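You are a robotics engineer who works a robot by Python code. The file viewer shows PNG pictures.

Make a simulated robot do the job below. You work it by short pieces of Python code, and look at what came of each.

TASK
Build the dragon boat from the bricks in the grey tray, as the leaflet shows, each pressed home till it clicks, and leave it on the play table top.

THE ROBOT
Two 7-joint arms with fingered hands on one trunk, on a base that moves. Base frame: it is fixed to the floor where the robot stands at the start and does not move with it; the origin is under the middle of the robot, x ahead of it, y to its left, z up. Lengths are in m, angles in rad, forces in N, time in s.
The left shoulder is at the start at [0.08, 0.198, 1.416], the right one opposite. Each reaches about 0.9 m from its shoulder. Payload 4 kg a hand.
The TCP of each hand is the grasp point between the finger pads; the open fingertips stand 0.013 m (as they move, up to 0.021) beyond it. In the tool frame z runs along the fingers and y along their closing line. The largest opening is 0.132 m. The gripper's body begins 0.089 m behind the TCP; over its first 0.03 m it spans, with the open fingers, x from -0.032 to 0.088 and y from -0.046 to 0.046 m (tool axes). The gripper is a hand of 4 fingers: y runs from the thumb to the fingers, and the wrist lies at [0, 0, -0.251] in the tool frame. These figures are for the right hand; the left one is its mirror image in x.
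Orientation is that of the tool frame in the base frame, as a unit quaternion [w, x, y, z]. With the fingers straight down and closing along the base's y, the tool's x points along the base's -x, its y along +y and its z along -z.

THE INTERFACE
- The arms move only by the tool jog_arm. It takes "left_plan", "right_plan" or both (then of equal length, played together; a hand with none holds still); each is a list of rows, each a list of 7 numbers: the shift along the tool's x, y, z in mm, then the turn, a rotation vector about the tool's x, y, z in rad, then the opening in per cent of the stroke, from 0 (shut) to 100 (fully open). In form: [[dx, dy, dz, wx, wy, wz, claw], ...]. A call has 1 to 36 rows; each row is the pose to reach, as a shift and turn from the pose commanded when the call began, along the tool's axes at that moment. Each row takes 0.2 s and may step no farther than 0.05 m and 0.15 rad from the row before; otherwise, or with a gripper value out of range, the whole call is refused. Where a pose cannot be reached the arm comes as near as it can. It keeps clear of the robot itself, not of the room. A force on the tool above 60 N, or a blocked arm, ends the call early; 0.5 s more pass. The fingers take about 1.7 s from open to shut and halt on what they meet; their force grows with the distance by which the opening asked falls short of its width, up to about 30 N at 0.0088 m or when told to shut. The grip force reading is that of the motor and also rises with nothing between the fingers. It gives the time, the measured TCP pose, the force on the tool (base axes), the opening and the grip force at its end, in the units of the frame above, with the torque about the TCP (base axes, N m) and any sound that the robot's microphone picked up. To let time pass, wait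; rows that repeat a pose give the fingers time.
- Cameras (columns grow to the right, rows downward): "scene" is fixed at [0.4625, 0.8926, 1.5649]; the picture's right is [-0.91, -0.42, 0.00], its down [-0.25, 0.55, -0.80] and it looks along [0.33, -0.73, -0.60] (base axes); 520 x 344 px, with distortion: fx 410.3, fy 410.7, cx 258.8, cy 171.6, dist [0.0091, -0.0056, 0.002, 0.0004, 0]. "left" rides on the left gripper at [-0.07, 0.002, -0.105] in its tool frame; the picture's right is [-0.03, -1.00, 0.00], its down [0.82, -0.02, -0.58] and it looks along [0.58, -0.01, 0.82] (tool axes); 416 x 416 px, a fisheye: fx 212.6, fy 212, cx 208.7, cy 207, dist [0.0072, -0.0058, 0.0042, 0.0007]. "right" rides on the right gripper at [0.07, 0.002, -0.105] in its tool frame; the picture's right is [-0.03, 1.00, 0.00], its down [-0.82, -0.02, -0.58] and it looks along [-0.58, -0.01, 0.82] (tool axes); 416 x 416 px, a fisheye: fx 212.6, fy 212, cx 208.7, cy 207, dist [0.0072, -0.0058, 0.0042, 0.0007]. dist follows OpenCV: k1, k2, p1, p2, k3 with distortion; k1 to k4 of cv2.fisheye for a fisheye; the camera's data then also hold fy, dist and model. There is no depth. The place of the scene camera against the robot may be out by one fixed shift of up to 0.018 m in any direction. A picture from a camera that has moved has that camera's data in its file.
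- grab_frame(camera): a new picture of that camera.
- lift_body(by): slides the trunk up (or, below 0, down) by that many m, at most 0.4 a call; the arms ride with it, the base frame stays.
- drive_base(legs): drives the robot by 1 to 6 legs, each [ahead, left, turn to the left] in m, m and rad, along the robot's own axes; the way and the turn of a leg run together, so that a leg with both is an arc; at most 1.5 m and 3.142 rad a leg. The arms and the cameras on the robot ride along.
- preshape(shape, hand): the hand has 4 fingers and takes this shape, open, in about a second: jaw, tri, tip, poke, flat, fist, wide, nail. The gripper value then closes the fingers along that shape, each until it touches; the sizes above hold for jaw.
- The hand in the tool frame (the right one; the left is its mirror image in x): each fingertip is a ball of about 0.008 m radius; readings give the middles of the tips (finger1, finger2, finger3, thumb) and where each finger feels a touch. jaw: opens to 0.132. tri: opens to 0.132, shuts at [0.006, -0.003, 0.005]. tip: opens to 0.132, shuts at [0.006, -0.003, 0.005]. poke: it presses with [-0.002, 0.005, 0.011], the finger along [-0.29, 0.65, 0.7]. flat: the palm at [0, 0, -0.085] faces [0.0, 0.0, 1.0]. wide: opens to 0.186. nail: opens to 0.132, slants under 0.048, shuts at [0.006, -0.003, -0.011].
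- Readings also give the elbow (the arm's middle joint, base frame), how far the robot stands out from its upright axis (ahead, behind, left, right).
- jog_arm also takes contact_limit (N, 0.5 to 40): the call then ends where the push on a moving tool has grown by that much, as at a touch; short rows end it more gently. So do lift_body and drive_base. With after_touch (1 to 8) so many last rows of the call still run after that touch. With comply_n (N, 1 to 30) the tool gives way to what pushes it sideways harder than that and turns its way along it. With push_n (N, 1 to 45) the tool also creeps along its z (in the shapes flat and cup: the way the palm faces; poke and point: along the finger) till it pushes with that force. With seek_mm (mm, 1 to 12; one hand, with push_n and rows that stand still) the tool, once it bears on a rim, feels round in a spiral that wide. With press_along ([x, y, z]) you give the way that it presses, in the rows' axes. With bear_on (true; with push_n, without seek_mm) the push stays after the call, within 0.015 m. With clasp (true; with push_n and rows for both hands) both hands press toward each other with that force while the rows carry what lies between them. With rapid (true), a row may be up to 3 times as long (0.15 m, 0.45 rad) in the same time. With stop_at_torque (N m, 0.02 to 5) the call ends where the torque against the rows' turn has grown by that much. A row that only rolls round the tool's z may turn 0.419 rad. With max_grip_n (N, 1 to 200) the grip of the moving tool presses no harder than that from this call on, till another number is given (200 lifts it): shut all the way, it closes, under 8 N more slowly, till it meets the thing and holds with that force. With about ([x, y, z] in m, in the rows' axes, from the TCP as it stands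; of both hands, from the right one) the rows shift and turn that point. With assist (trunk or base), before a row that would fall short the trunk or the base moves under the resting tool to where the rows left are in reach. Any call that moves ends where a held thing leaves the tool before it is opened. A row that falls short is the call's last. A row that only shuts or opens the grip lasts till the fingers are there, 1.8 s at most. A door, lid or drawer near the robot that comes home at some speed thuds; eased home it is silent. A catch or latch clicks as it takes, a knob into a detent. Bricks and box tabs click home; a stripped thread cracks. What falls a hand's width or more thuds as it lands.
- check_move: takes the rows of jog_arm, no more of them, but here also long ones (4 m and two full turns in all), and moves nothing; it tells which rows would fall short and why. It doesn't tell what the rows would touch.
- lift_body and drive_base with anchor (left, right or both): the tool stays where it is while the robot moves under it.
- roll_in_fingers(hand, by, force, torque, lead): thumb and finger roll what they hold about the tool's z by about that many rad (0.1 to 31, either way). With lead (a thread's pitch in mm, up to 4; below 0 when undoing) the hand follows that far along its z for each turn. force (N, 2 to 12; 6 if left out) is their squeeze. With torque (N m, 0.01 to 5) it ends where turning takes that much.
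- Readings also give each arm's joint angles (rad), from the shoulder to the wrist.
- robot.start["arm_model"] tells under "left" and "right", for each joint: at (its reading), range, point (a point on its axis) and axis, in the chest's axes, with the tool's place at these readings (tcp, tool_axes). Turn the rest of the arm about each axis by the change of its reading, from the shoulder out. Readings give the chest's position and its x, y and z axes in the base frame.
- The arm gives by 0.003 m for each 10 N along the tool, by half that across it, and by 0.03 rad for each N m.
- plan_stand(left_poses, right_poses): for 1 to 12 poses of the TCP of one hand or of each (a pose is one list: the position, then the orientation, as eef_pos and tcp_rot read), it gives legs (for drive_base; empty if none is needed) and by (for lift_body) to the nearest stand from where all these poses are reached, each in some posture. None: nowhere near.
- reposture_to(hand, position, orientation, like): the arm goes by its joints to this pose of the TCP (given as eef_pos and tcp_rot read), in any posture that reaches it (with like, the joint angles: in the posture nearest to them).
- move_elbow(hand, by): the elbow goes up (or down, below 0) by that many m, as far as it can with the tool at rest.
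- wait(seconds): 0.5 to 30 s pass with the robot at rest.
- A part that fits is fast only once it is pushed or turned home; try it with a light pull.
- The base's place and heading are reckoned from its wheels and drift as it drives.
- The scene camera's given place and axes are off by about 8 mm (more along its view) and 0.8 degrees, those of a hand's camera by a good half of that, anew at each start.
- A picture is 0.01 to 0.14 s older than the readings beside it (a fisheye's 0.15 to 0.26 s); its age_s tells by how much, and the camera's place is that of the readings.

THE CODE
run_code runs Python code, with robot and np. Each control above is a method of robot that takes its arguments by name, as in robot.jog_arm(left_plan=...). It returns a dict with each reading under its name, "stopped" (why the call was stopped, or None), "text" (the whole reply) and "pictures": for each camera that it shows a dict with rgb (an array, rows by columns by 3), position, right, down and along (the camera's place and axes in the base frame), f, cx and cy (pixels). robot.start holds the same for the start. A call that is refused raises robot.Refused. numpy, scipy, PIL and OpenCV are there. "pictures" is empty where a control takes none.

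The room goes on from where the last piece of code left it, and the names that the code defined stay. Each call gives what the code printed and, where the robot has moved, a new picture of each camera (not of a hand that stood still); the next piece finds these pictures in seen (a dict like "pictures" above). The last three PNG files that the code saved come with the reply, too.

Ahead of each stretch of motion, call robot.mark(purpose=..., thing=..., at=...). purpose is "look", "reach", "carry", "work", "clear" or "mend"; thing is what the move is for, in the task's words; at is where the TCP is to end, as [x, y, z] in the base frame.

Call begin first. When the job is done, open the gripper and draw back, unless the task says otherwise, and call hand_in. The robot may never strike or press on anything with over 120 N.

Request:
begin()

```text
The code runs in /workdir/runs/start0.
clock: 0.0
left_eef_pos: [0.3116, 0.0588, 0.9558]
left_tcp_rot: [0.0, 0.0, 1.0, 0.0]
left_force: [0.7, -0.8, 0.8]
left_moment: [0.02, -0.01, 0.05]
left_finger_gap: 0.1318
left_finger_force: 0.0
left_shape: jaw
left_fingertips: [[-0.0187, 0.0742, 0.0051], [0.0178, 0.0737, 0.0048], [0.0177, -0.0744, 0.0057], [-0.0181, -0.0743, 0.0048]]
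left_joint angles: [-0.539, -0.798, 1.127, 1.546, 2.234, 2.396, -1.937]
left_elbow: [0.0522, 0.2156, 1.1493]
right_eef_pos: [0.3663, -0.2776, 1.0112]
right_tcp_rot: [0.0, 0.0, 1.0, 0.0]
right_force: [-0.7, 0.0, 0.2]
right_moment: [-0.03, -0.02, -0.04]
right_finger_gap: 0.1317
right_finger_force: 0.1
right_shape: jaw
right_fingertips: [[0.0186, 0.0739, 0.005], [-0.0173, 0.0733, 0.0046], [-0.018, -0.0745, 0.0049], [0.0182, -0.0743, 0.0054]]
right_joint angles: [0.274, -0.688, 1.203, 1.527, 1.915, 2.787, 0.07]
right_elbow: [0.0856, -0.1986, 1.1578]
trunk travel left (down, up): [-0.825, 0.015]
robot x, y, heading: [-0.0001, -0.0019, -0.001]
stands out: [0.414, 0.275, 0.338, 0.361]
chest position: [0.002, -0.0003, 1.4163]
chest axes: [[1.0, 0.0, -0.0008], [0.0, 1.0, 0.0003], [0.0008, -0.0003, 1.0]]
at 0 s; pictures: scene, right, left
```

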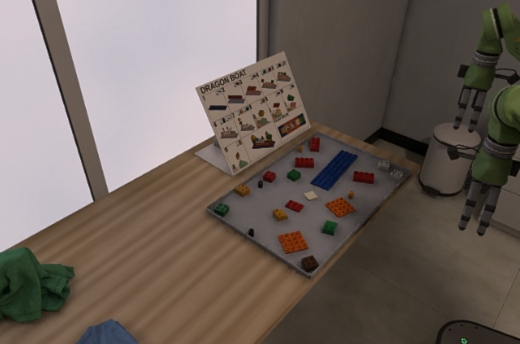

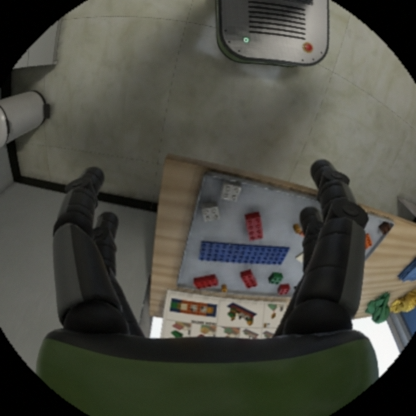

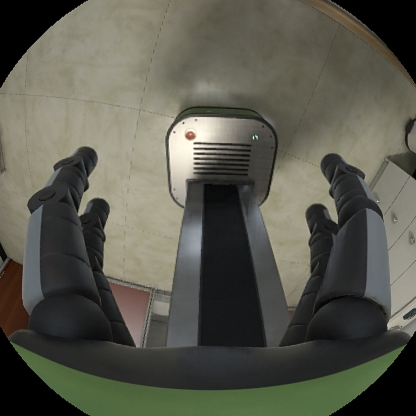

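```python
import numpy as np, cv2, json
from PIL import Image
st=robot.start
print(st.keys())
for k,v in st['pictures'].items():
    print(k,{a:(b if a!='rgb' else b.shape) for a,b in v.items()})
print(st['text'] if 'text' in st else '')
print(st['arm_model'])
def up(img,box=None,s=4,name='a.png'):
    if box is not None:
        x0,y0,x1,y1=box; img=img[y0:y1,x0:x1]
    im=cv2.resize(img,None,fx=s,fy=s,interpolation=cv2.INTER_CUBIC)
    Image.fromarray(im).save(name)
up(st['pictures']['scene']['rgb'],(180,40,430,290),5,'a.png')
up(st['pictures']['right']['rgb'],(140,140,416,350),5,'b.png')
```

```text
dict_keys(['stopped', 'text', 'clock', 'left_eef_pos', 'left_tcp_rot', 'left_force', 'left_moment', 'left_finger_gap', 'left_finger_force', 'left_shape', 'left_fingertips', 'left_joint angles', 'left_elbow', 'right_eef_pos', 'right_tcp_rot', 'right_force', 'right_moment', 'right_finger_gap', 'right_finger_force', 'right_shape', 'right_fingertips', 'right_joint angles', 'right_elbow', 'trunk travel left (down, up)', 'robot x, y, heading', 'stands out', 'chest position', 'chest axes', 'pictures', 'arm_model'])
scene {'position': array([0.4625, 0.8926, 1.5649]), 'right': array([-0.9086, -0.4177,  0.    ]), 'down': array([-0.2514,  0.5467, -0.7987]), 'along': array([ 0.3337, -0.7257, -0.6017]), 'f': 410.3, 'cx': 258.8, 'cy': 171.6, 'fy': 410.7, 'dist': array([ 0.0091, -0.0056,  0.002 ,  0.0004,  0.    ]), 'model': 'radial', 'age_s': 0.059, 'rgb': (344, 520, 3)}
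right {'position': array([ 0.2964, -0.2741,  1.1168]), 'right': array([2.600e-02, 9.997e-01, 9.000e-04]), 'down': array([ 0.8161, -0.0217,  0.5776]), 'along': array([ 0.5774, -0.0143, -0.8164]), 'f': 212.6, 'cx': 208.7, 'cy': 207.0, 'fy': 212.0, 'dist': array([ 0.0072, -0.0058,  0.0042,  0.0007]), 'model': 'fisheye', 'age_s': 0.239, 'rgb': (416, 416, 3)}
left {'position': array([0.3815, 0.0592, 1.0613]), 'right': array([ 2.640e-02, -9.997e-01, -5.000e-04]), 'down': array([-0.8151, -0.0219,  0.5789]), 'along': array([-0.5787, -0.0149, -0.8154]), 'f': 212.6, 'cx': 208.7, 'cy': 207.0, 'fy': 212.0, 'dist': array([ 0.0072, -0.0058,  0.0042,  0.0007]), 'model': 'fisheye', 'age_s': 0.199, 'rgb': (416, 416, 3)}
clock: 0.0
left_eef_pos: [0.3116, 0.0588, 0.9558]
left_tcp_rot: [0.0, 0.0, 1.0, 0.0]
left_force: [0.7, -0.8, 0.8]
left_moment: [0.02, -0.01, 0.05]
left_finger_gap: 0.1318
left_finger_force: 0.0
left_shape: jaw
left_fingertips: [[-0.0187, 0.0742, 0.0051], [0.0178, 0.0737, 0.0048], [0.0177, -0.0744, 0.0057], [-0.0181, -0.0743, 0.0048]]
left_joint angles: [-0.539, -0.798, 1.127, 1.546, 2.234, 2.396, -1.937]
left_elbow: [0.0522, 0.2156, 1.1493]
right_eef_pos: [0.3663, -0.2776, 1.0112]
right_tcp_rot: [0.0, 0.0, 1.0, 0.0]
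right_force: [-0.7, 0.0, 0.2]
right_moment: [-0.03, -0.02, -0.04]
right_finger_gap: 0.1317
right_finger_force: 0.1
right_shape: jaw
right_fingertips: [[0.0186, 0.0739, 0.005], [-0.0173, 0.0733, 0.0046], [-0.018, -0.0745, 0.0049], [0.0182, -0.0743, 0.0054]]
right_joint angles: [0.274, -0.688, 1.203, 1.527, 1.915, 2.787, 0.07]
right_elbow: [0.0856, -0.1986, 1.1578]
trunk travel left (down, up): [-0.825, 0.015]
robot x, y, heading: [-0.0001, -0.0019, -0.001]
stands out: [0.414, 0.275, 0.338, 0.361]
chest position: [0.002, -0.0003, 1.4163]
chest axes: [[1.0, 0.0, -0.0008], [0.0, 1.0, 0.0003], [0.0008, -0.0003, 1.0]]
{'left': {'at': [-0.53983, -0.79796, 1.12713, 1.54689, 2.23455, 2.39546, -1.93784], 'range': [[-1.8675, 1.8675], [-1.15192, 2.16421], [-0.45379, 1.65806], [0.03491, 2.56563], [-2.86234, 2.86234], [-2.86234, 2.86234], [-3.00197, 3.00197]], 'point': [[0.0788, 0.198, 0.1002], [0.0788, 0.1979, 0.0001], [-0.0242, 0.2597, -0.1172], [0.0517, 0.2142, -0.2644], [0.1409, 0.1608, -0.2693], [0.3106, 0.0591, -0.2068], [0.3106, 0.0591, -0.2768]], 'axis': [[-0.0008, 0.0003, 1.0], [-0.5141, -0.8578, -0.0002], [-0.5141, -0.8578, -0.0002], [-0.5141, -0.8578, -0.0002], [-0.8179, 0.4902, -0.3013], [-0.3112, 0.8084, 0.4997], [-0.0009, 0.0002, 1.0]], 'slides': [False, False, False, False, False, False, False], 'tcp': [0.3108, 0.059, -0.4582], 'tool_axes': [[-1.0, 0.0001, -0.0009], [0.0001, 1.0, -0.0002], [0.0009, -0.0002, -1.0]]}, 'right': {'at': [0.27402, -0.68818, 1.20183, 1.52786, 1.91463, 2.78729, 0.06964], 'range': [[-1.8675, 1.8675], [-1.15192, 2.16421], [-0.45379, 1.65806], [0.03491, 2.56563], [-2.86234, 2.86234], [-2.86234, 2.86234], [-3.00197, 3.00197]], 'point': [[0.0788, -0.1971, 0.1003], [0.0788, -0.1971, 0.0003], [-0.0237, -0.1683, -0.1295], [0.086, -0.1992, -0.258], [0.1855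, -0.2271, -0.2458], [0.3634, -0.2772, -0.1515], [0.3635, -0.2772, -0.2215]], 'axis': [[0.0008, -0.0003, -1.0], [-0.2707, -0.9627, 0.0001], [-0.2707, -0.9627, 0.0001], [-0.2707, -0.9627, 0.0001], [0.8576, -0.2411, 0.4542], [0.8644, 0.0601, -0.4991], [0.0012, -0.0003, -1.0]], 'slides': [False, False, False, False, False, False, False], 'tcp': [0.3638, -0.2772, -0.4029], 'tool_axes': [[-1.0, 0.0001, -0.0012], [0.0001, 1.0, -0.0003], [0.0012, -0.0003, -1.0]]}}
at 0 s; pictures: a.png, b.png
```

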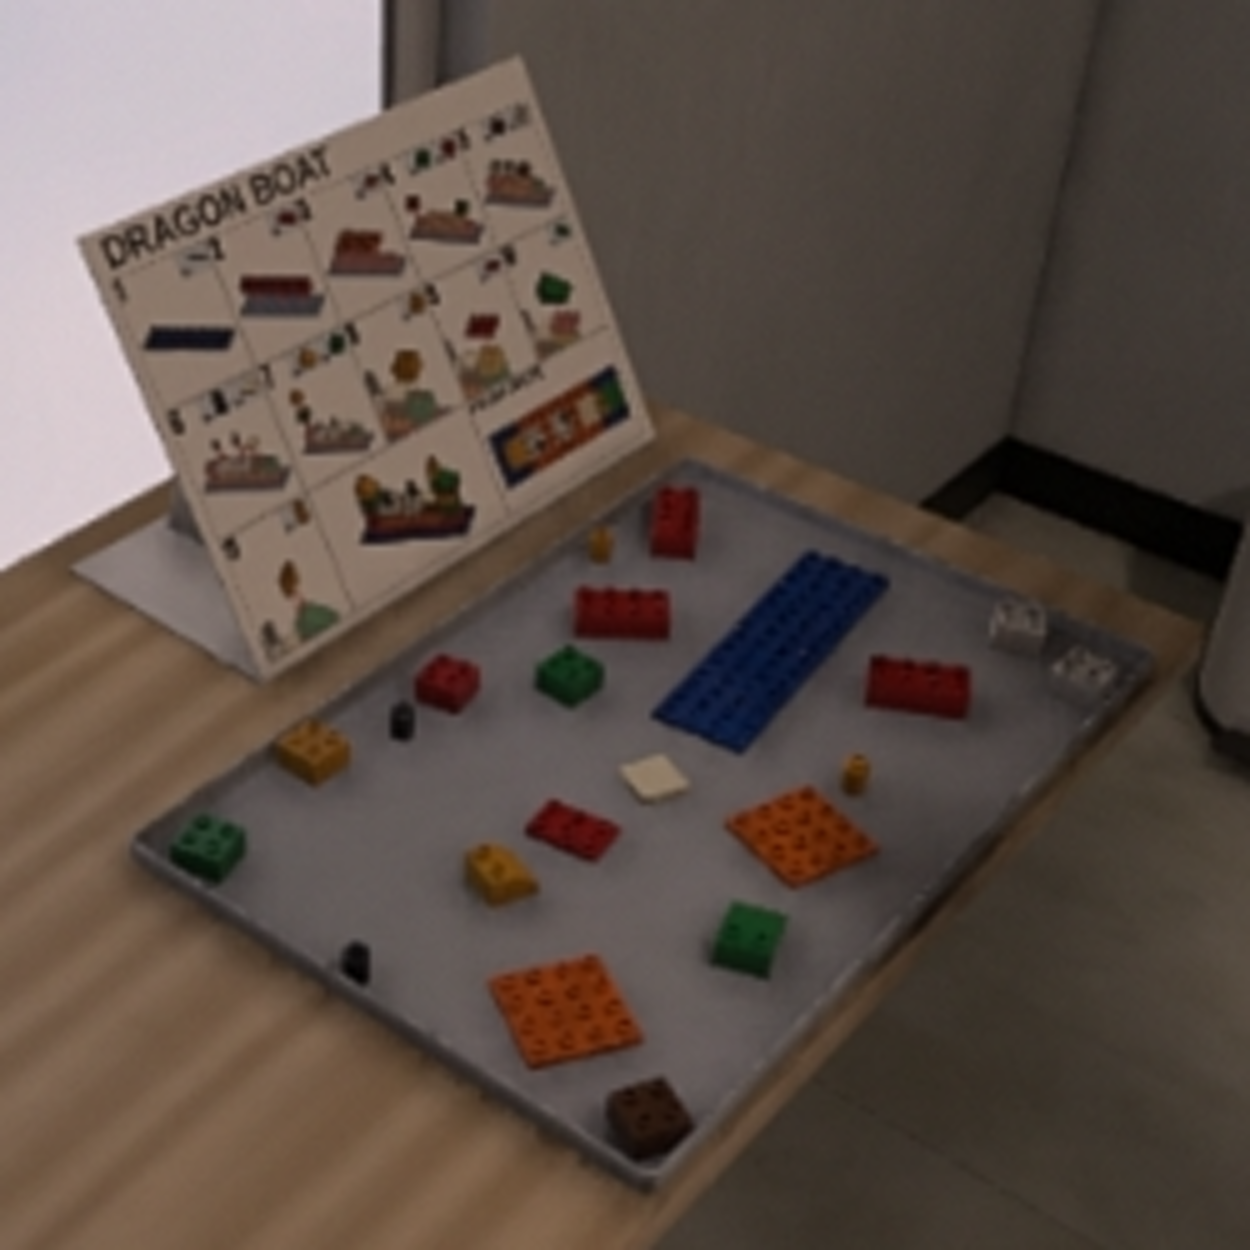

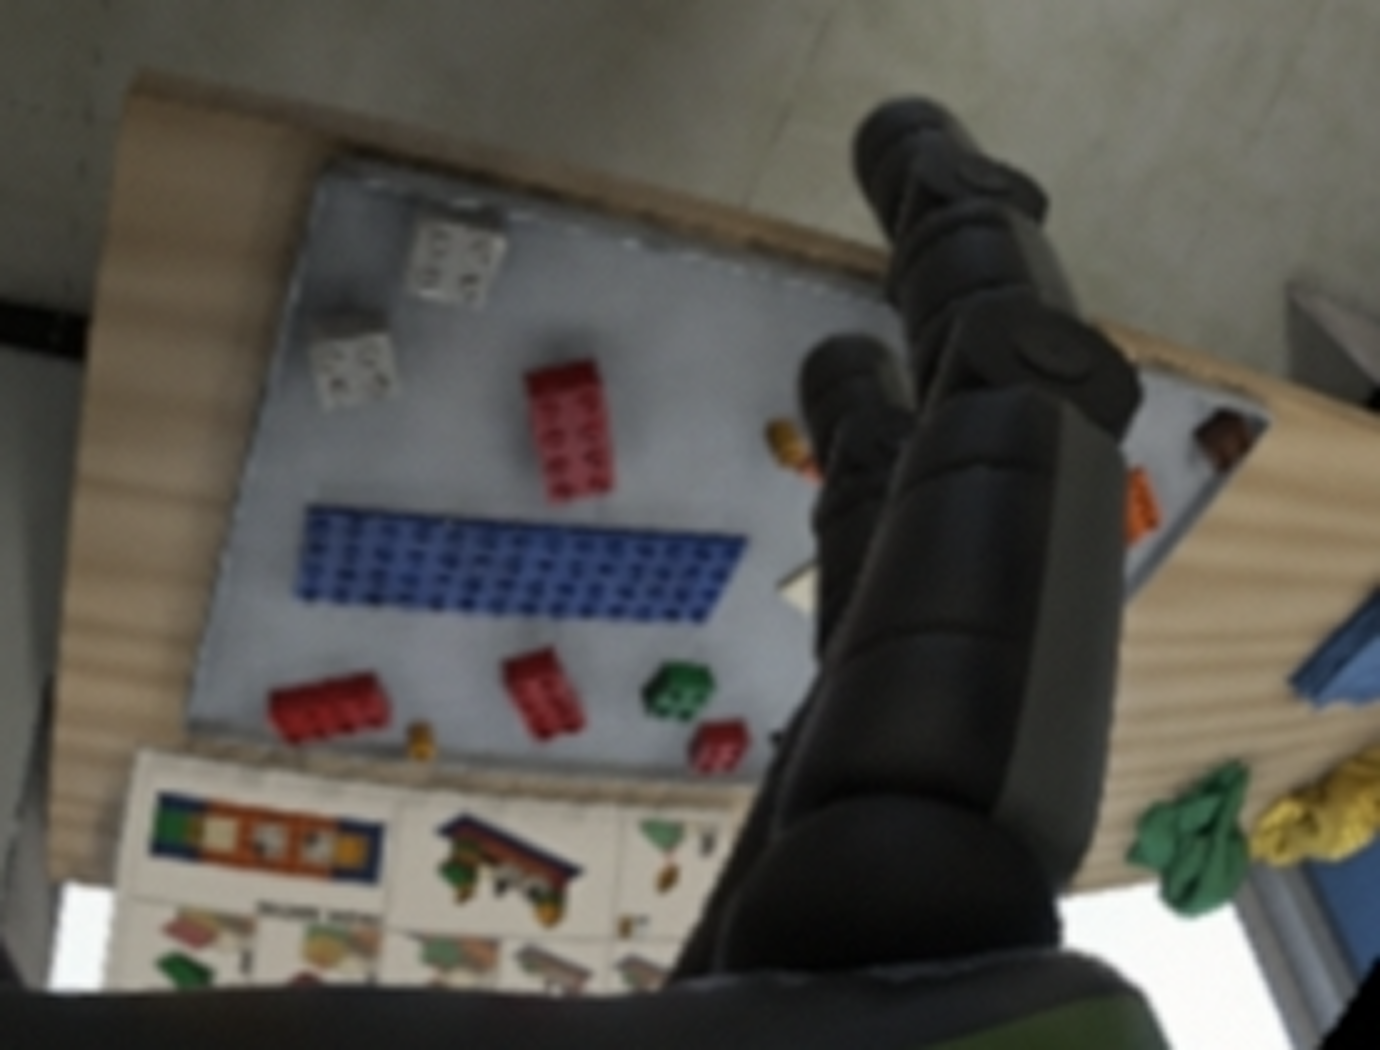

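```python
from scipy.spatial.transform import Rotation as Rot
def camR(p): return np.stack([p['right'],p['down'],p['along']],1)
def Kof(p): return np.array([[p['f'],0,p['cx']],[0,p['fy'],p['cy']],[0,0,1.]])
def ray(p,uv):
    uv=np.array(uv,float).reshape(-1,1,2)
    if p['model']=='fisheye':
        x=(uv[:,0,0]-p['cx'])/p['f']; y=(uv[:,0,1]-p['cy'])/p['fy']
        td=np.hypot(x,y); t=td.copy(); k=p['dist']
        for _ in range(10):
            t=td/(1+k[0]*t**2+k[1]*t**4+k[2]*t**6+k[3]*t**8)
        s=np.sin(t)/np.maximum(td,1e-9)
        d=np.stack([x*s,y*s,np.cos(t)],1)
    else:
        n=cv2.undistortPoints(uv,Kof(p),np.array(p['dist']))[:,0]
        d=np.c_[n,np.ones(len(n))]; d/=np.linalg.norm(d,axis=1)[:,None]
    return d@camR(p).T
def proj(p,X):
    X=np.array(X,float); sh=X.shape[:-1]; X=X.reshape(-1,3)
    c=(X-p['position'])@camR(p)
    k=p['dist']
    if p['model']=='fisheye':
        r=np.hypot(c[:,0],c[:,1]); t=np.arctan2(r,c[:,2])
        td=t*(1+k[0]*t**2+k[1]*t**4+k[2]*t**6+k[3]*t**8)
        s=td/np.maximum(r,1e-12)
        u=p['f']*c[:,0]*s+p['cx']; v=p['fy']*c[:,1]*s+p['cy']
    else:
        x=c[:,0]/c[:,2]; y=c[:,1]/c[:,2]; r2=x*x+y*y
        g=1+k[0]*r2+k[1]*r2**2+k[4]*r2**3
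        xd=x*g+2*k[2]*x*y+k[3]*(r2+2*x*x); yd=y*g+k[2]*(r2+2*y*y)+2*k[3]*x*y
        u=p['f']*xd+p['cx']; v=p['fy']*yd+p['cy']
    return np.stack([u,v],1).reshape(sh+(2,))
def onz(p,uv,z):
    d=ray(p,uv); t=(z-p['position'][2])/d[:,2]
    return p['position']+d*t[:,None]
def tri(obs):
    A=np.zeros((3,3)); b=np.zeros(3)
    for p,uv in obs:
        d=ray(p,uv)[0]; M=np.eye(3)-np.outer(d,d); A+=M; b+=M@p['position']
    X=np.linalg.solve(A,b)
    return X,[np.round(proj(p,X)-np.array(uv),1) for p,uv in obs]
S0=st['pictures']['scene']; R0=st['pictures']['right']
sa=lambda x,y:(180+(x+.5)/5-.5,40+(y+.5)/5-.5)
rb=lambda x,y:(140+(x+.5)/5-.5,140+(y+.5)/5-.5)
for nm,a,b in [('blue1',(810,551),(298,600)),('blue2',(889,577),(308,508)),('blue3',(742,750),(748,538)),('blue4',(653,714),(706,622)),
  ('tray near-right',(1152,655),(330,160)),('tray far right',(690,460),(188,722)),('tray near left',(650,1180),(1270,412)),('leaflet br',(657,438),(140,752)),('table corner',(1205,625),(135,75))]:
    print(nm,tri([(S0,sa(*a)),(R0,rb(*b))]))
g=robot.grab_frame(camera='scene')
print(g.keys() if isinstance(g,dict) else g)
print(np.std(g['pictures']['scene']['rgb'].astype(float)-S0['rgb']))
```

```text
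blue1 (array([ 0.69838584, -0.30667997,  0.76868249]), [array([-0.4, -0.9]), array([ 0.5, -1.3])])
blue2 (array([ 0.63987646, -0.2996767 ,  0.76550393]), [array([-0.2, -0.3]), array([ 0.1, -0.5])])
blue3 (array([ 0.67633437, -0.08014234,  0.76312303]), [array([-0.1, -0.1]), array([ 0. , -0.1])])
blue4 (array([ 0.73782965, -0.08985166,  0.76515676]), [array([-0.3, -0.4]), array([ 0.2, -0.5])])
tray near-right (array([ 0.46388105, -0.28342319,  0.76532601]), [array([-0.4, -0.3]), array([ 0.2, -0.8])])
tray far right (array([ 0.80791192, -0.37724581,  0.77228459]), [array([-0.1, -0.1]), array([ 0. , -0.2])])
tray near left (array([0.61581614, 0.26061643, 0.76790393]), [array([1. , 1.1]), array([-0.4,  1.1])])
leaflet br (array([ 0.84542836, -0.41128722,  0.76689748]), [array([-0.3, -1. ]), array([ 0.4, -1.1])])
table corner (array([ 0.43514022, -0.35556782,  0.74913936]), [array([-0.,  0.]), array([-0. ,  0.1])])
dict_keys(['stopped', 'text', 'taken', 'pictures'])
1.0835994069901385
at 0 s; pictures: none, as the robot has not moved
```

```python
def avg(cam,n=8):
    ps=[robot.grab_frame(camera=cam)['pictures'][cam] for _ in range(n)]
    p=dict(ps[-1]); p['rgb']=np.mean([q['rgb'].astype(np.float32) for q in ps],0); return p
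S=avg('scene',10)
from scipy.optimize import least_squares
uvs=np.array([sa(80,238),sa(520,55),sa(657,438),sa(262,680)])
def leaf(q):
    c=np.array([q[0],q[1],0.758]); a=q[2]; t=q[3]; W=q[4]; H=q[5]
    ex=np.array([np.sin(a),-np.cos(a),0]); n=np.array([np.cos(a),np.sin(a),0]); eu=n*np.sin(t)+np.array([0,0,np.cos(t)])
    return np.array([c-ex*W/2+eu*H,c+ex*W/2+eu*H,c+ex*W/2,c-ex*W/2]),ex,eu
r=least_squares(lambda q:(proj(S,leaf(q)[0])-uvs).ravel(),[0.9,-0.2,-0.27,0.4,0.42,0.3]); print(r.x,r.fun.round(1)); LC,Lex,Leu=leaf(r.x); print(LC)
def sample(p,X):
    uv=proj(p,X).astype(np.float32)
    return cv2.remap(p['rgb'].astype(np.float32),uv[...,0],uv[...,1],cv2.INTER_CUBIC)
def save(im,name,g=1.0):
    Image.fromarray(np.clip(im*g,0,255).astype(np.uint8)).save(name)
a,b=np.meshgrid(np.arange(0,r.x[4],0.0003),np.arange(0,r.x[5],0.0003))
save(sample(S,LC[0]+a[...,None]*Lex-b[...,None]*Leu),'a.png',1.5)
# top down
yy,xx=np.meshgrid(np.arange(0.9,-0.55,-0.001),np.arange(1.35,0.2,-0.001))
im=sample(S,np.stack([xx,yy,0*xx+0.757],-1))*1.4
im=np.clip(im,0,255).astype(np.uint8).copy()
for x in np.arange(0.2,1.35,0.1):
    v=int((1.35-x)*1000); cv2.line(im,(0,v),(1450,v),(255,255,0),1); cv2.putText(im,'%.1f'%x,(0,v),0,0.6,(255,255,0))
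for y in np.arange(-0.5,0.9,0.1):
    u=int((0.9-y)*1000); cv2.line(im,(u,0),(u,1150),(255,255,0),1); cv2.putText(im,'%.1f'%y,(u,20),0,0.6,(255,255,0))
save(im,'b.png')
save(cv2.resize(S['rgb'],None,fx=3,fy=3,interpolation=cv2.INTER_CUBIC),'c.png',1.5)
```

```text
[ 0.91305102 -0.22227078 -0.32246646  0.5127394   0.41500827  0.30005119] [-0.3 -0.   0.3  0.1 -0.2  0.   0.3 -0. ]
[[ 1.11841855 -0.07210919  1.01946578]
 [ 0.98689959 -0.46572655  1.01946578]
 [ 0.84729153 -0.41907946  0.758     ]
 [ 0.9788105  -0.0254621   0.758     ]]
at 0 s; pictures: a.png, b.png, c.png
```

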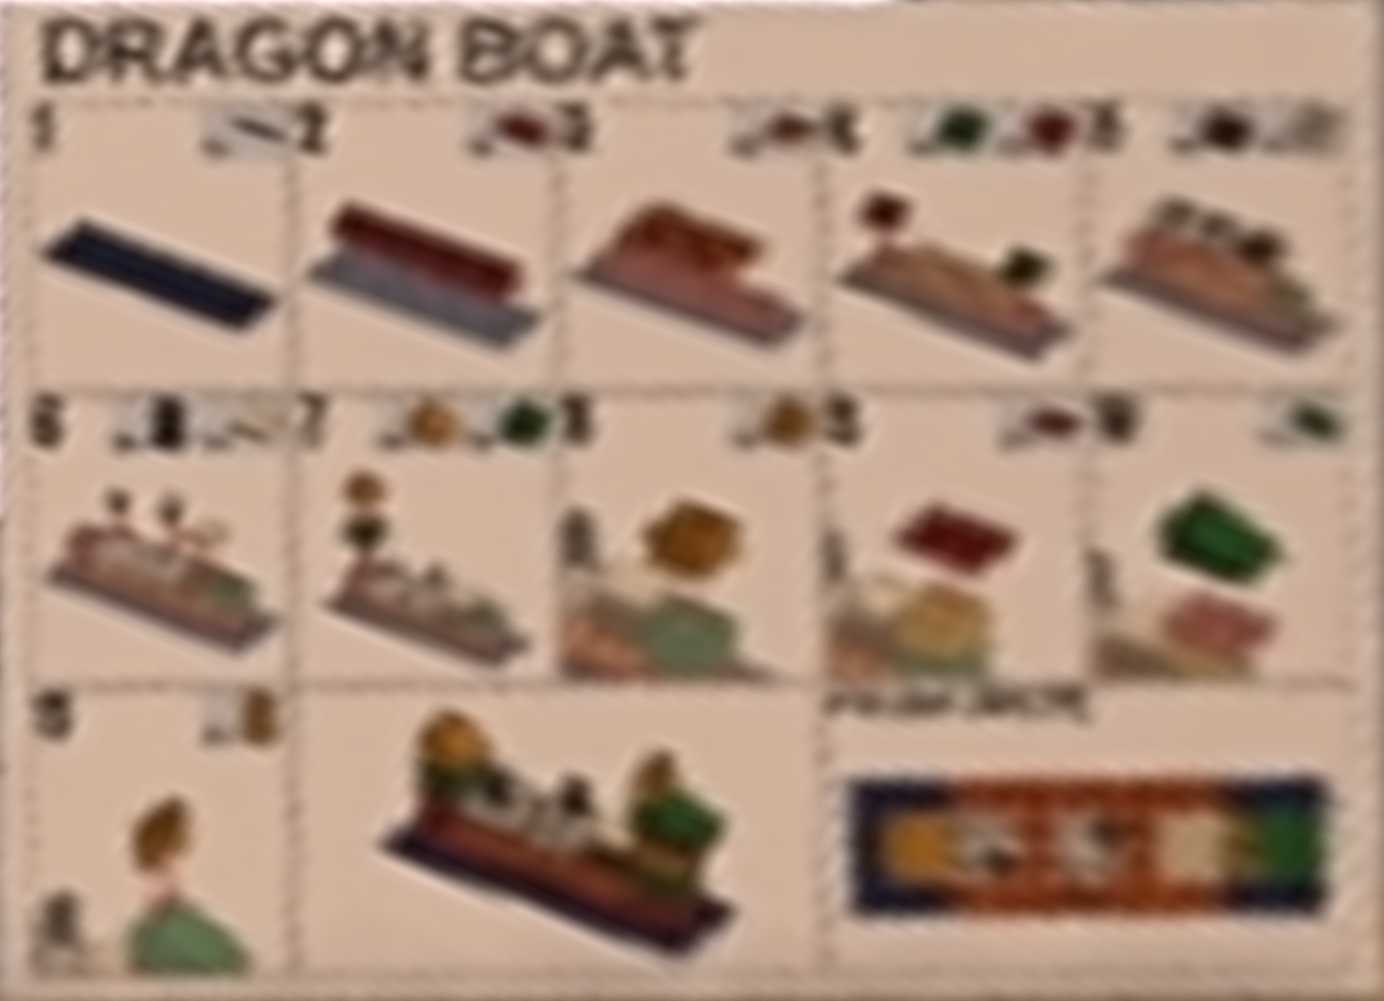

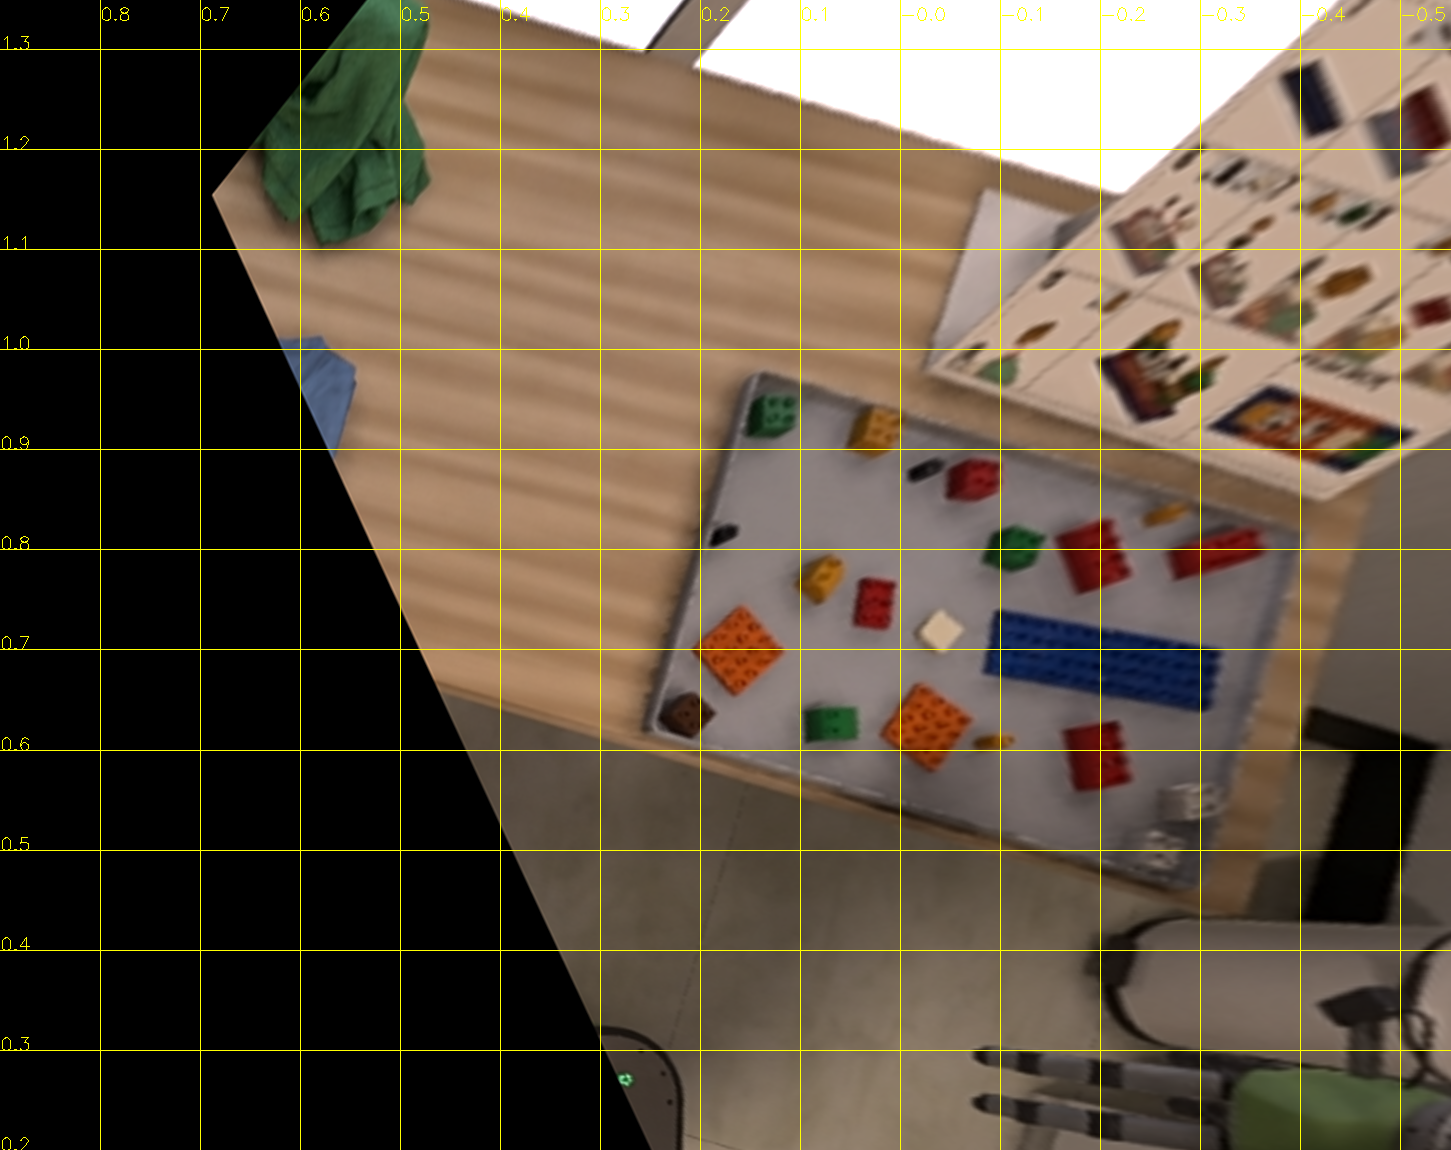

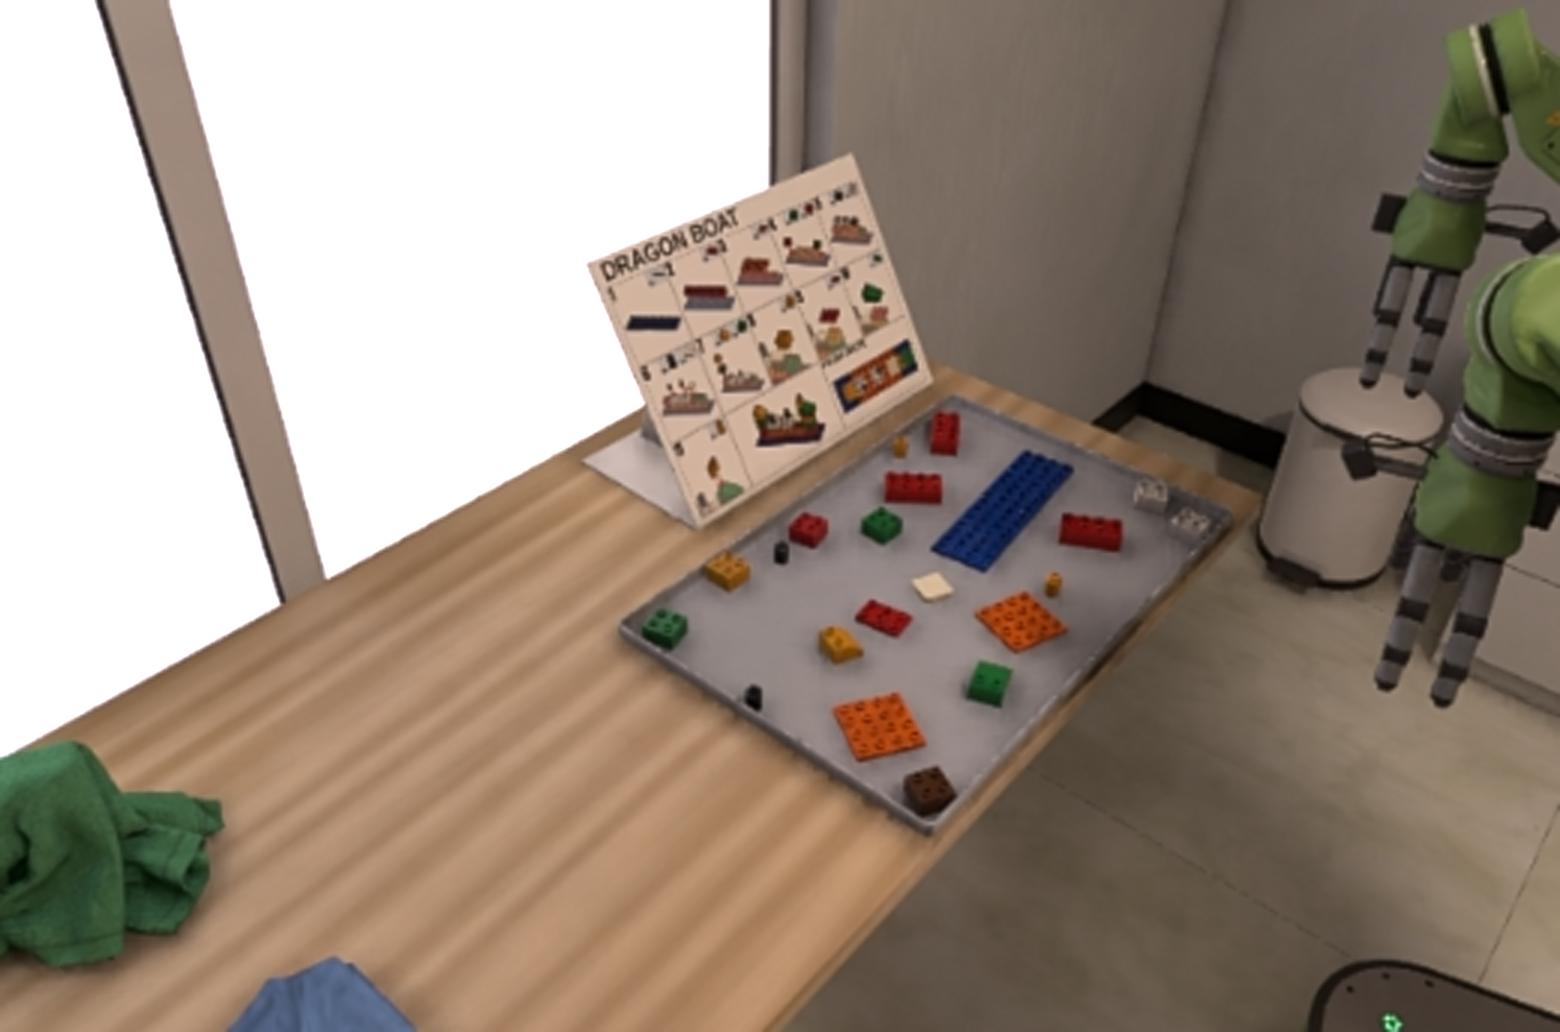

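```python
import time
Ra=avg('right',6); La=avg('left',6)
save(cv2.resize(Ra['rgb'],None,fx=3,fy=3,interpolation=cv2.INTER_CUBIC),'a.png',1.3)
save(cv2.resize(La['rgb'],None,fx=3,fy=3,interpolation=cv2.INTER_CUBIC),'b.png',1.3)
print(onz(Ra,[(398,197),(400,215),(415,205)],0.0), onz(Ra,[(398,197),(400,215),(415,205)],0.4))
print('base',tri([(Ra,(246,40)),(La,(255,137))]),tri([(Ra,(309,47)),(La,(190,135))]))
print(onz(Ra,[(270,62),(220,30),(329,30)],0.3))
import os; print(os.cpu_count())
import importlib
for m in ['numba','torch','skimage','matplotlib','mujoco']:
    print(m, importlib.util.find_spec(m) is not None)
```

```text
[[1.02480873 1.31556978 0.        ]
 [1.22497967 1.48202998 0.        ]
 [1.11510881 1.66483993 0.        ]] [[0.76391735 0.74620381 0.4       ]
 [0.89239383 0.8530436  0.4       ]
 [0.821875   0.97037721 0.4       ]]
base (array([ 0.14721834, -0.13000409,  0.24524751]), [array([-0.3,  0.6]), array([-0.3,  0.6])]) (array([0.14433647, 0.1279286 , 0.24722808]), [array([-0.4,  0.7]), array([-0.3,  0.9])])
[[ 0.23359715 -0.04915792  0.3       ]
 [ 0.11766066 -0.22936182  0.3       ]
 [ 0.05768275  0.19156276  0.3       ]]
2
numba False
torch False
skimage False
matplotlib False
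mujoco True
at 0 s; pictures: a.png, b.png
```

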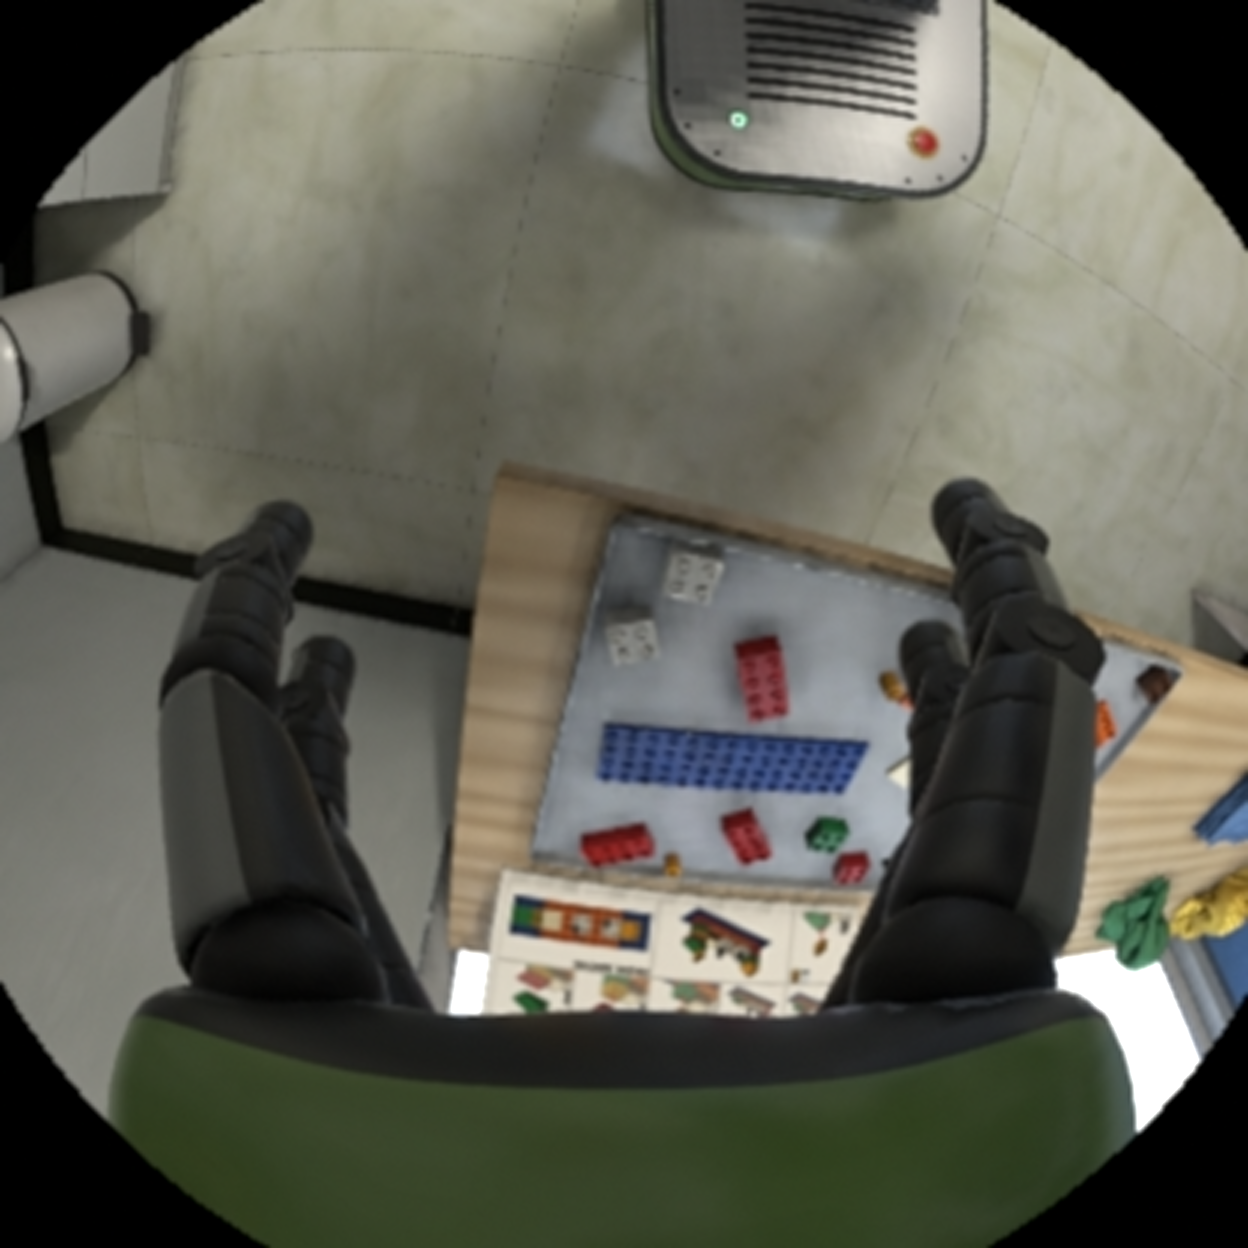

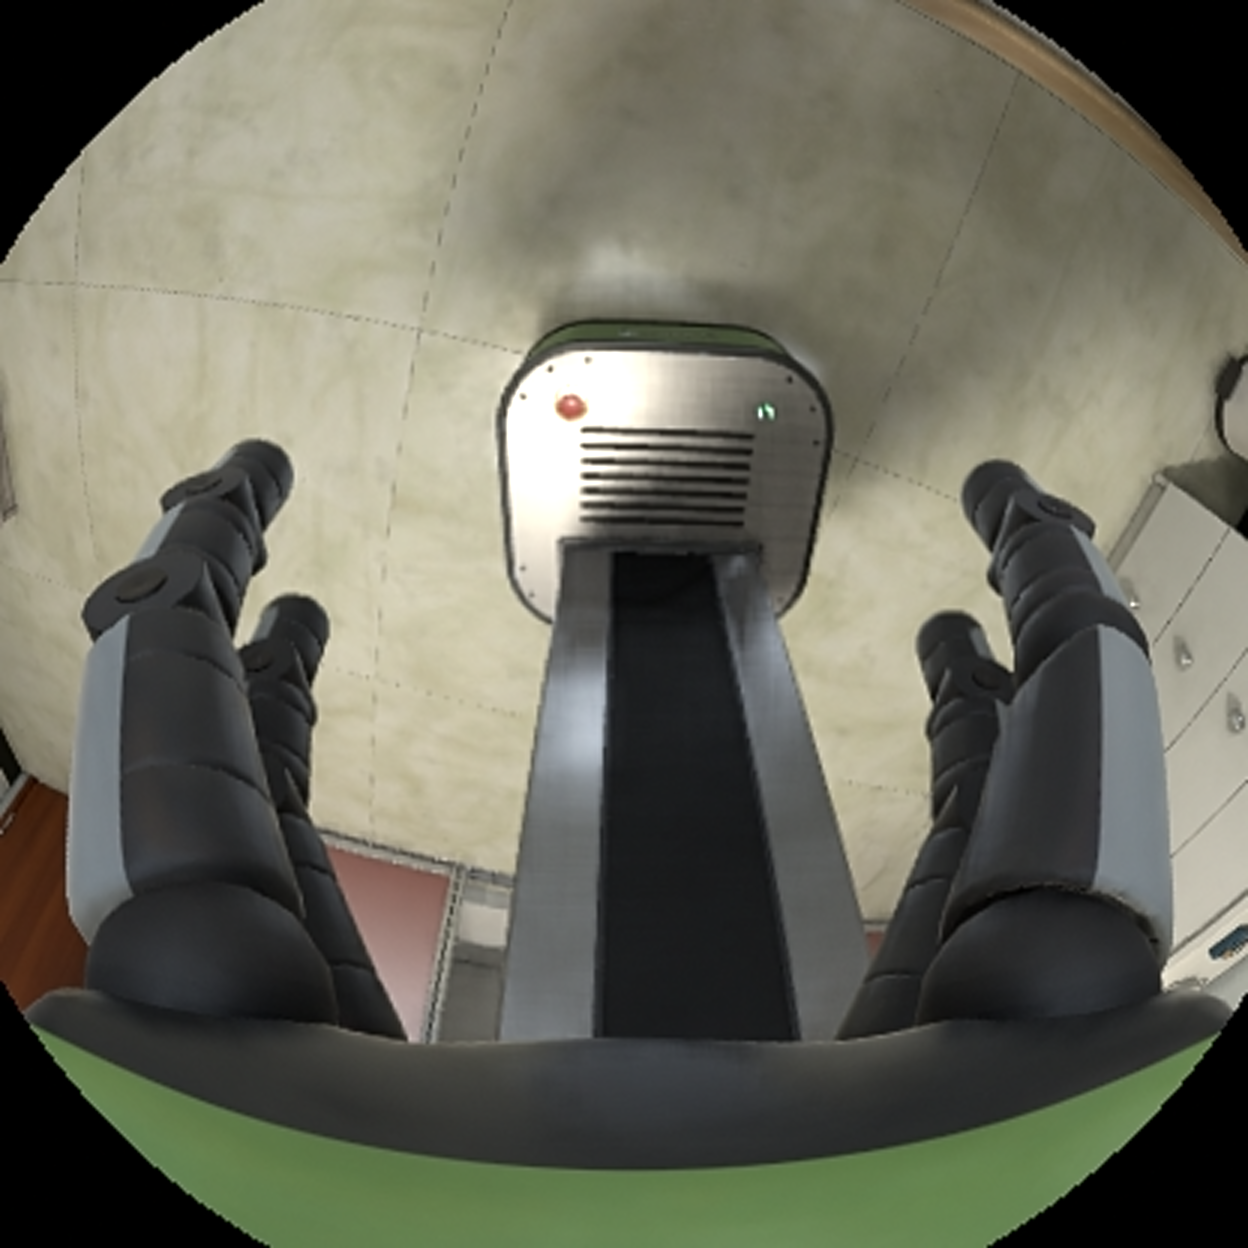

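```python
AM=st['arm_model']
def fk(hand,q):
    m=AM[hand]; R=np.eye(3); t=np.zeros(3); pts=[];axs=[]
    for i in range(7):
        a=np.array(m['axis'][i]); a/=np.linalg.norm(a); p=np.array(m['point'][i])
        pts.append(R@p+t); axs.append(R@a)
        Ri=Rot.from_rotvec(a*(q[i]-m['at'][i])).as_matrix()
        t=R@(p-Ri@p)+t; R=R@Ri
    return R@np.array(m['tcp'])+t, R@np.array(m['tool_axes']).T, np.array(pts), np.array(axs)
def ik(hand,P,Rw,q0,it=60):
    rg=np.array(AM[hand]['range']); q=np.array(q0,float)
    for _ in range(it):
        p,R,pts,axs=fk(hand,q)
        e=np.r_[P-p,0.3*Rot.from_matrix(Rw@R.T).as_rotvec()]
        if np.linalg.norm(e)<1e-4: break
        J=np.r_[np.cross(axs,p-pts).T,0.3*axs.T]
        w=np.ones(7)
        for k in range(3):
            dq=w*(J*w).T.dot(np.linalg.solve((J*w)@(J*w).T+1e-4*np.eye(6),e))
            bad=((q<=rg[:,0]+0.021)&(dq<0))|((q>=rg[:,1]-0.021)&(dq>0))
            if not bad.any(): break
            w[bad]=0
        dq*=min(1,0.3/np.abs(dq).max())
        q=np.clip(q+dq,rg[:,0]+0.02,rg[:,1]-0.02)
    return q,np.linalg.norm(e)
def Rz(a): return Rot.from_rotvec([0,0,a]).as_matrix()
RD=np.diag([-1.,1,-1])
def Rdown(yaw): return Rz(yaw)@RD
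px={'red4a':(675,520),'red4b':(622,612),'red4c':(918,686),'blue':(772,648),'white1':(1018,624),'white2':(1083,675),'yr1':(600,545),'yr2':(855,775),'green1':(570,675),'red2':(448,682),'bk1':(402,720),'bk2':(356,962),'yel2':(312,752),'green2':(208,848),'tile':(655,778),'redp':(573,829),'yslope':(500,873),'or1':(802,836),'or2':(565,1010),'gslope':(749,938),'brown':(648,1118)}
rough={k:onz(S,[sa(*v)],0.768 if k not in('blue','tile','redp','or1','or2') else 0.763)[0] for k,v in px.items()}
TH=-0.272; O=np.array([0.46,-0.29,0]); ev=np.array([np.cos(TH),np.sin(TH),0]); eu=np.array([-np.sin(TH),np.cos(TH),0])
for k,v in rough.items(): print(k,v.round(3),'u,v',round((v-O)@eu,3),round((v-O)@ev,3))
q0=np.array(st['right_joint angles'])
for cz in (1.416,1.3,1.2):
    print('chest z',cz)
    for fw in np.arange(0.75,0.14,-0.05):
        s=''
        for lf in np.arange(0.4,-0.66,-0.05):
            q,e=ik('right',np.array([fw,lf,0.77-cz]),Rdown(0),q0,30)
            q2,e2=ik('right',np.array([fw,lf,0.90-cz]),Rdown(0),q,30)
            s+='#' if e<1e-3 and e2<1e-3 else ('l' if e<1e-3 else ('h' if e2<1e-3 else '.'))
        print('%.2f'%fw,s)
```

```text
red4a [ 0.794 -0.301  0.768] u,v 0.079 0.324
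red4b [ 0.79  -0.18   0.768] u,v 0.195 0.288
red4c [ 0.592 -0.182  0.768] u,v 0.139 0.098
blue [ 0.689 -0.189  0.763] u,v 0.159 0.194
white1 [ 0.548 -0.276  0.768] u,v 0.037 0.081
white2 [ 0.499 -0.238  0.768] u,v 0.061 0.024
yr1 [ 0.831 -0.249  0.768] u,v 0.139 0.346
yr2 [ 0.606 -0.08   0.768] u,v 0.242 0.084
green1 [ 0.797 -0.101  0.768] u,v 0.273 0.273
red2 [ 0.865 -0.061  0.768] u,v 0.329 0.328
bk1 [ 0.875 -0.014  0.768] u,v 0.378 0.326
bk2 [0.811 0.186 0.768] u,v 0.553 0.21
yel2 [0.912 0.037 0.768] u,v 0.437 0.348
green2 [0.928 0.14  0.768] u,v 0.54 0.335
tile [ 0.716 -0.032  0.763] u,v 0.317 0.177
redp [0.744 0.031 0.763] u,v 0.386 0.188
yslope [0.767 0.089 0.768] u,v 0.448 0.194
or1 [ 0.621 -0.019  0.763] u,v 0.305 0.082
or2 [0.697 0.167 0.763] u,v 0.504 0.106
gslope [0.624 0.08  0.768] u,v 0.4 0.058
brown [0.633 0.223 0.768] u,v 0.54 0.028
chest z 1.416
0.75 ......................
0.70 ......................
0.65 .........hhhhhhh......
0.60 .......h.hhhhhhhhh....
0.55 .....h..########lh.h..
0.50 ....hh.###########h.h.
0.45 ...hh###############.h
0.40 ...h################..
0.35 ....#################h
0.30 .h.###################
0.25 .hh###################
0.20 .h####################
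0.15 ..####################
chest z 1.3
0.75 ......................
0.70 ..........hhhhh.......
0.65 .......hh.#####hhh....
0.60 .....hh###########hh..
0.55 ....h.#############hh.
0.50 ...h#################h
0.45 ..h##################.
0.40 ...###################
0.35 ..####################
0.30 .h####################
0.25 h#####################
0.20 h#####################
0.15 .###########l#########
chest z 1.2
0.75 ......................
0.70 .........h.l#.hh......
0.65 ......hl#########.....
0.60 .....h#############h..
0.55 ....#################.
0.50 ...###################
0.45 ..#######lllllll######
0.40 .h#####lllllllllll####
0.35 .#####lllllllllllll###
0.30 h####llllllllllllll###
0.25 #####lllllllllllllll##
0.20 #####lllllllllllllll##
0.15 ####lllllllllllllllll#
at 0 s; pictures: none, as the robot has not moved
```

```python
LOG=[]
last=dict(st)
def q2R(q): return Rot.from_quat([q[1],q[2],q[3],q[0]]).as_matrix()
def pose(h,r=None):
    r=r or last
    return np.array(r[h+'_eef_pos'],float), q2R(r[h+'_tcp_rot'])
def upd(r):
    global last
    last=r; LOG.append(r); return r
C=O+0.53*eu-0.215*ev
x0,y0,h0=st['robot x, y, heading']
d=Rz(-h0)@(C-np.array([x0,y0,0])); th=TH-h0
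v=Rz(-th/2)@d/(np.sin(th/2)/(th/2))
print(C,v,th)
robot.mark(purpose='reach',thing='bricks in the grey tray',at=list(map(float,C+Rz(TH)@np.array([0.366,-0.276,0.90]))))
r=upd(robot.drive_base(legs=[[float(v[0]),float(v[1]),float(th)]]))
print(r['text'])
r=upd(robot.lift_body(by=-0.11))
print(r['text'])
```

```text
[0.39529334 0.27827638 0.        ] [0.35467442 0.33239022 0.        ] -0.271
clock: 3.5
left_eef_pos: [0.711, 0.2454, 0.956]
left_tcp_rot: [-0.001, 0.134, 0.991, 0.0]
left_force: [0.3, -0.2, 0.4]
left_moment: [0.0, 0.01, 0.04]
left_finger_gap: 0.1318
left_finger_force: 0.0
left_shape: jaw
left_fingertips: [[-0.0187, 0.0742, 0.0051], [0.0178, 0.0737, 0.0048], [0.0177, -0.0744, 0.0057], [-0.0181, -0.0743, 0.0048]]
left_joint angles: [-0.541, -0.798, 1.127, 1.546, 2.234, 2.396, -1.937]
left_elbow: [0.5034, 0.4649, 1.1484]
right_eef_pos: [0.6751, -0.0943, 1.0121]
right_tcp_rot: [0.0, 0.133, 0.991, 0.0]
right_force: [-0.8, -0.5, 0.6]
right_moment: [0.02, 0.04, 0.01]
right_finger_gap: 0.1317
right_finger_force: 0.1
right_shape: jaw
right_fingertips: [[0.0186, 0.0739, 0.005], [-0.0173, 0.0733, 0.0046], [-0.018, -0.0745, 0.0049], [0.0182, -0.0743, 0.0054]]
right_joint angles: [0.274, -0.688, 1.204, 1.525, 1.913, 2.789, 0.068]
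right_elbow: [0.4263, 0.0554, 1.159]
trunk travel left (down, up): [-0.825, 0.015]
robot x, y, heading: [0.393, 0.2665, -0.266]
stands out: [0.416, 0.275, 0.339, 0.36]
chest position: [0.3959, 0.2706, 1.4151]
chest axes: [[0.9647, -0.2633, -0.0016], [0.2633, 0.9647, -0.0005], [0.0016, 0.0001, 1.0]]
clock: 5.3
left_eef_pos: [0.7112, 0.2448, 0.8467]
left_tcp_rot: [-0.001, 0.134, 0.991, 0.0]
left_force: [-0.2, 0.5, 0.6]
left_moment: [-0.03, 0.0, -0.04]
left_finger_gap: 0.1318
left_finger_force: 0.1
left_shape: jaw
left_fingertips: [[-0.0187, 0.0742, 0.0051], [0.0178, 0.0737, 0.0048], [0.0177, -0.0744, 0.0057], [-0.0181, -0.0743, 0.0048]]
left_joint angles: [-0.543, -0.778, 1.094, 1.562, 2.232, 2.4, -1.939]
left_elbow: [0.5027, 0.4611, 1.0374]
right_eef_pos: [0.6736, -0.0943, 0.9032]
right_tcp_rot: [0.0, 0.133, 0.991, 0.0]
right_force: [-0.4, -0.7, -0.3]
right_moment: [-0.01, -0.02, -0.01]
right_finger_gap: 0.1317
right_finger_force: 0.1
right_shape: jaw
right_fingertips: [[0.0186, 0.0739, 0.005], [-0.0173, 0.0733, 0.0046], [-0.018, -0.0745, 0.0049], [0.0182, -0.0743, 0.0054]]
right_joint angles: [0.276, -0.677, 1.18, 1.538, 1.913, 2.789, 0.068]
right_elbow: [0.426, 0.0562, 1.0467]
trunk travel left (down, up): [-0.715, 0.125]
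robot x, y, heading: [0.393, 0.2665, -0.266]
stands out: [0.414, 0.275, 0.337, 0.361]
chest position: [0.3956, 0.2693, 1.309]
chest axes: [[0.9647, -0.2634, -0.0007], [0.2634, 0.9647, 0.0003], [0.0006, -0.0005, 1.0]]
at 5 s; pictures: scene, right, left
```

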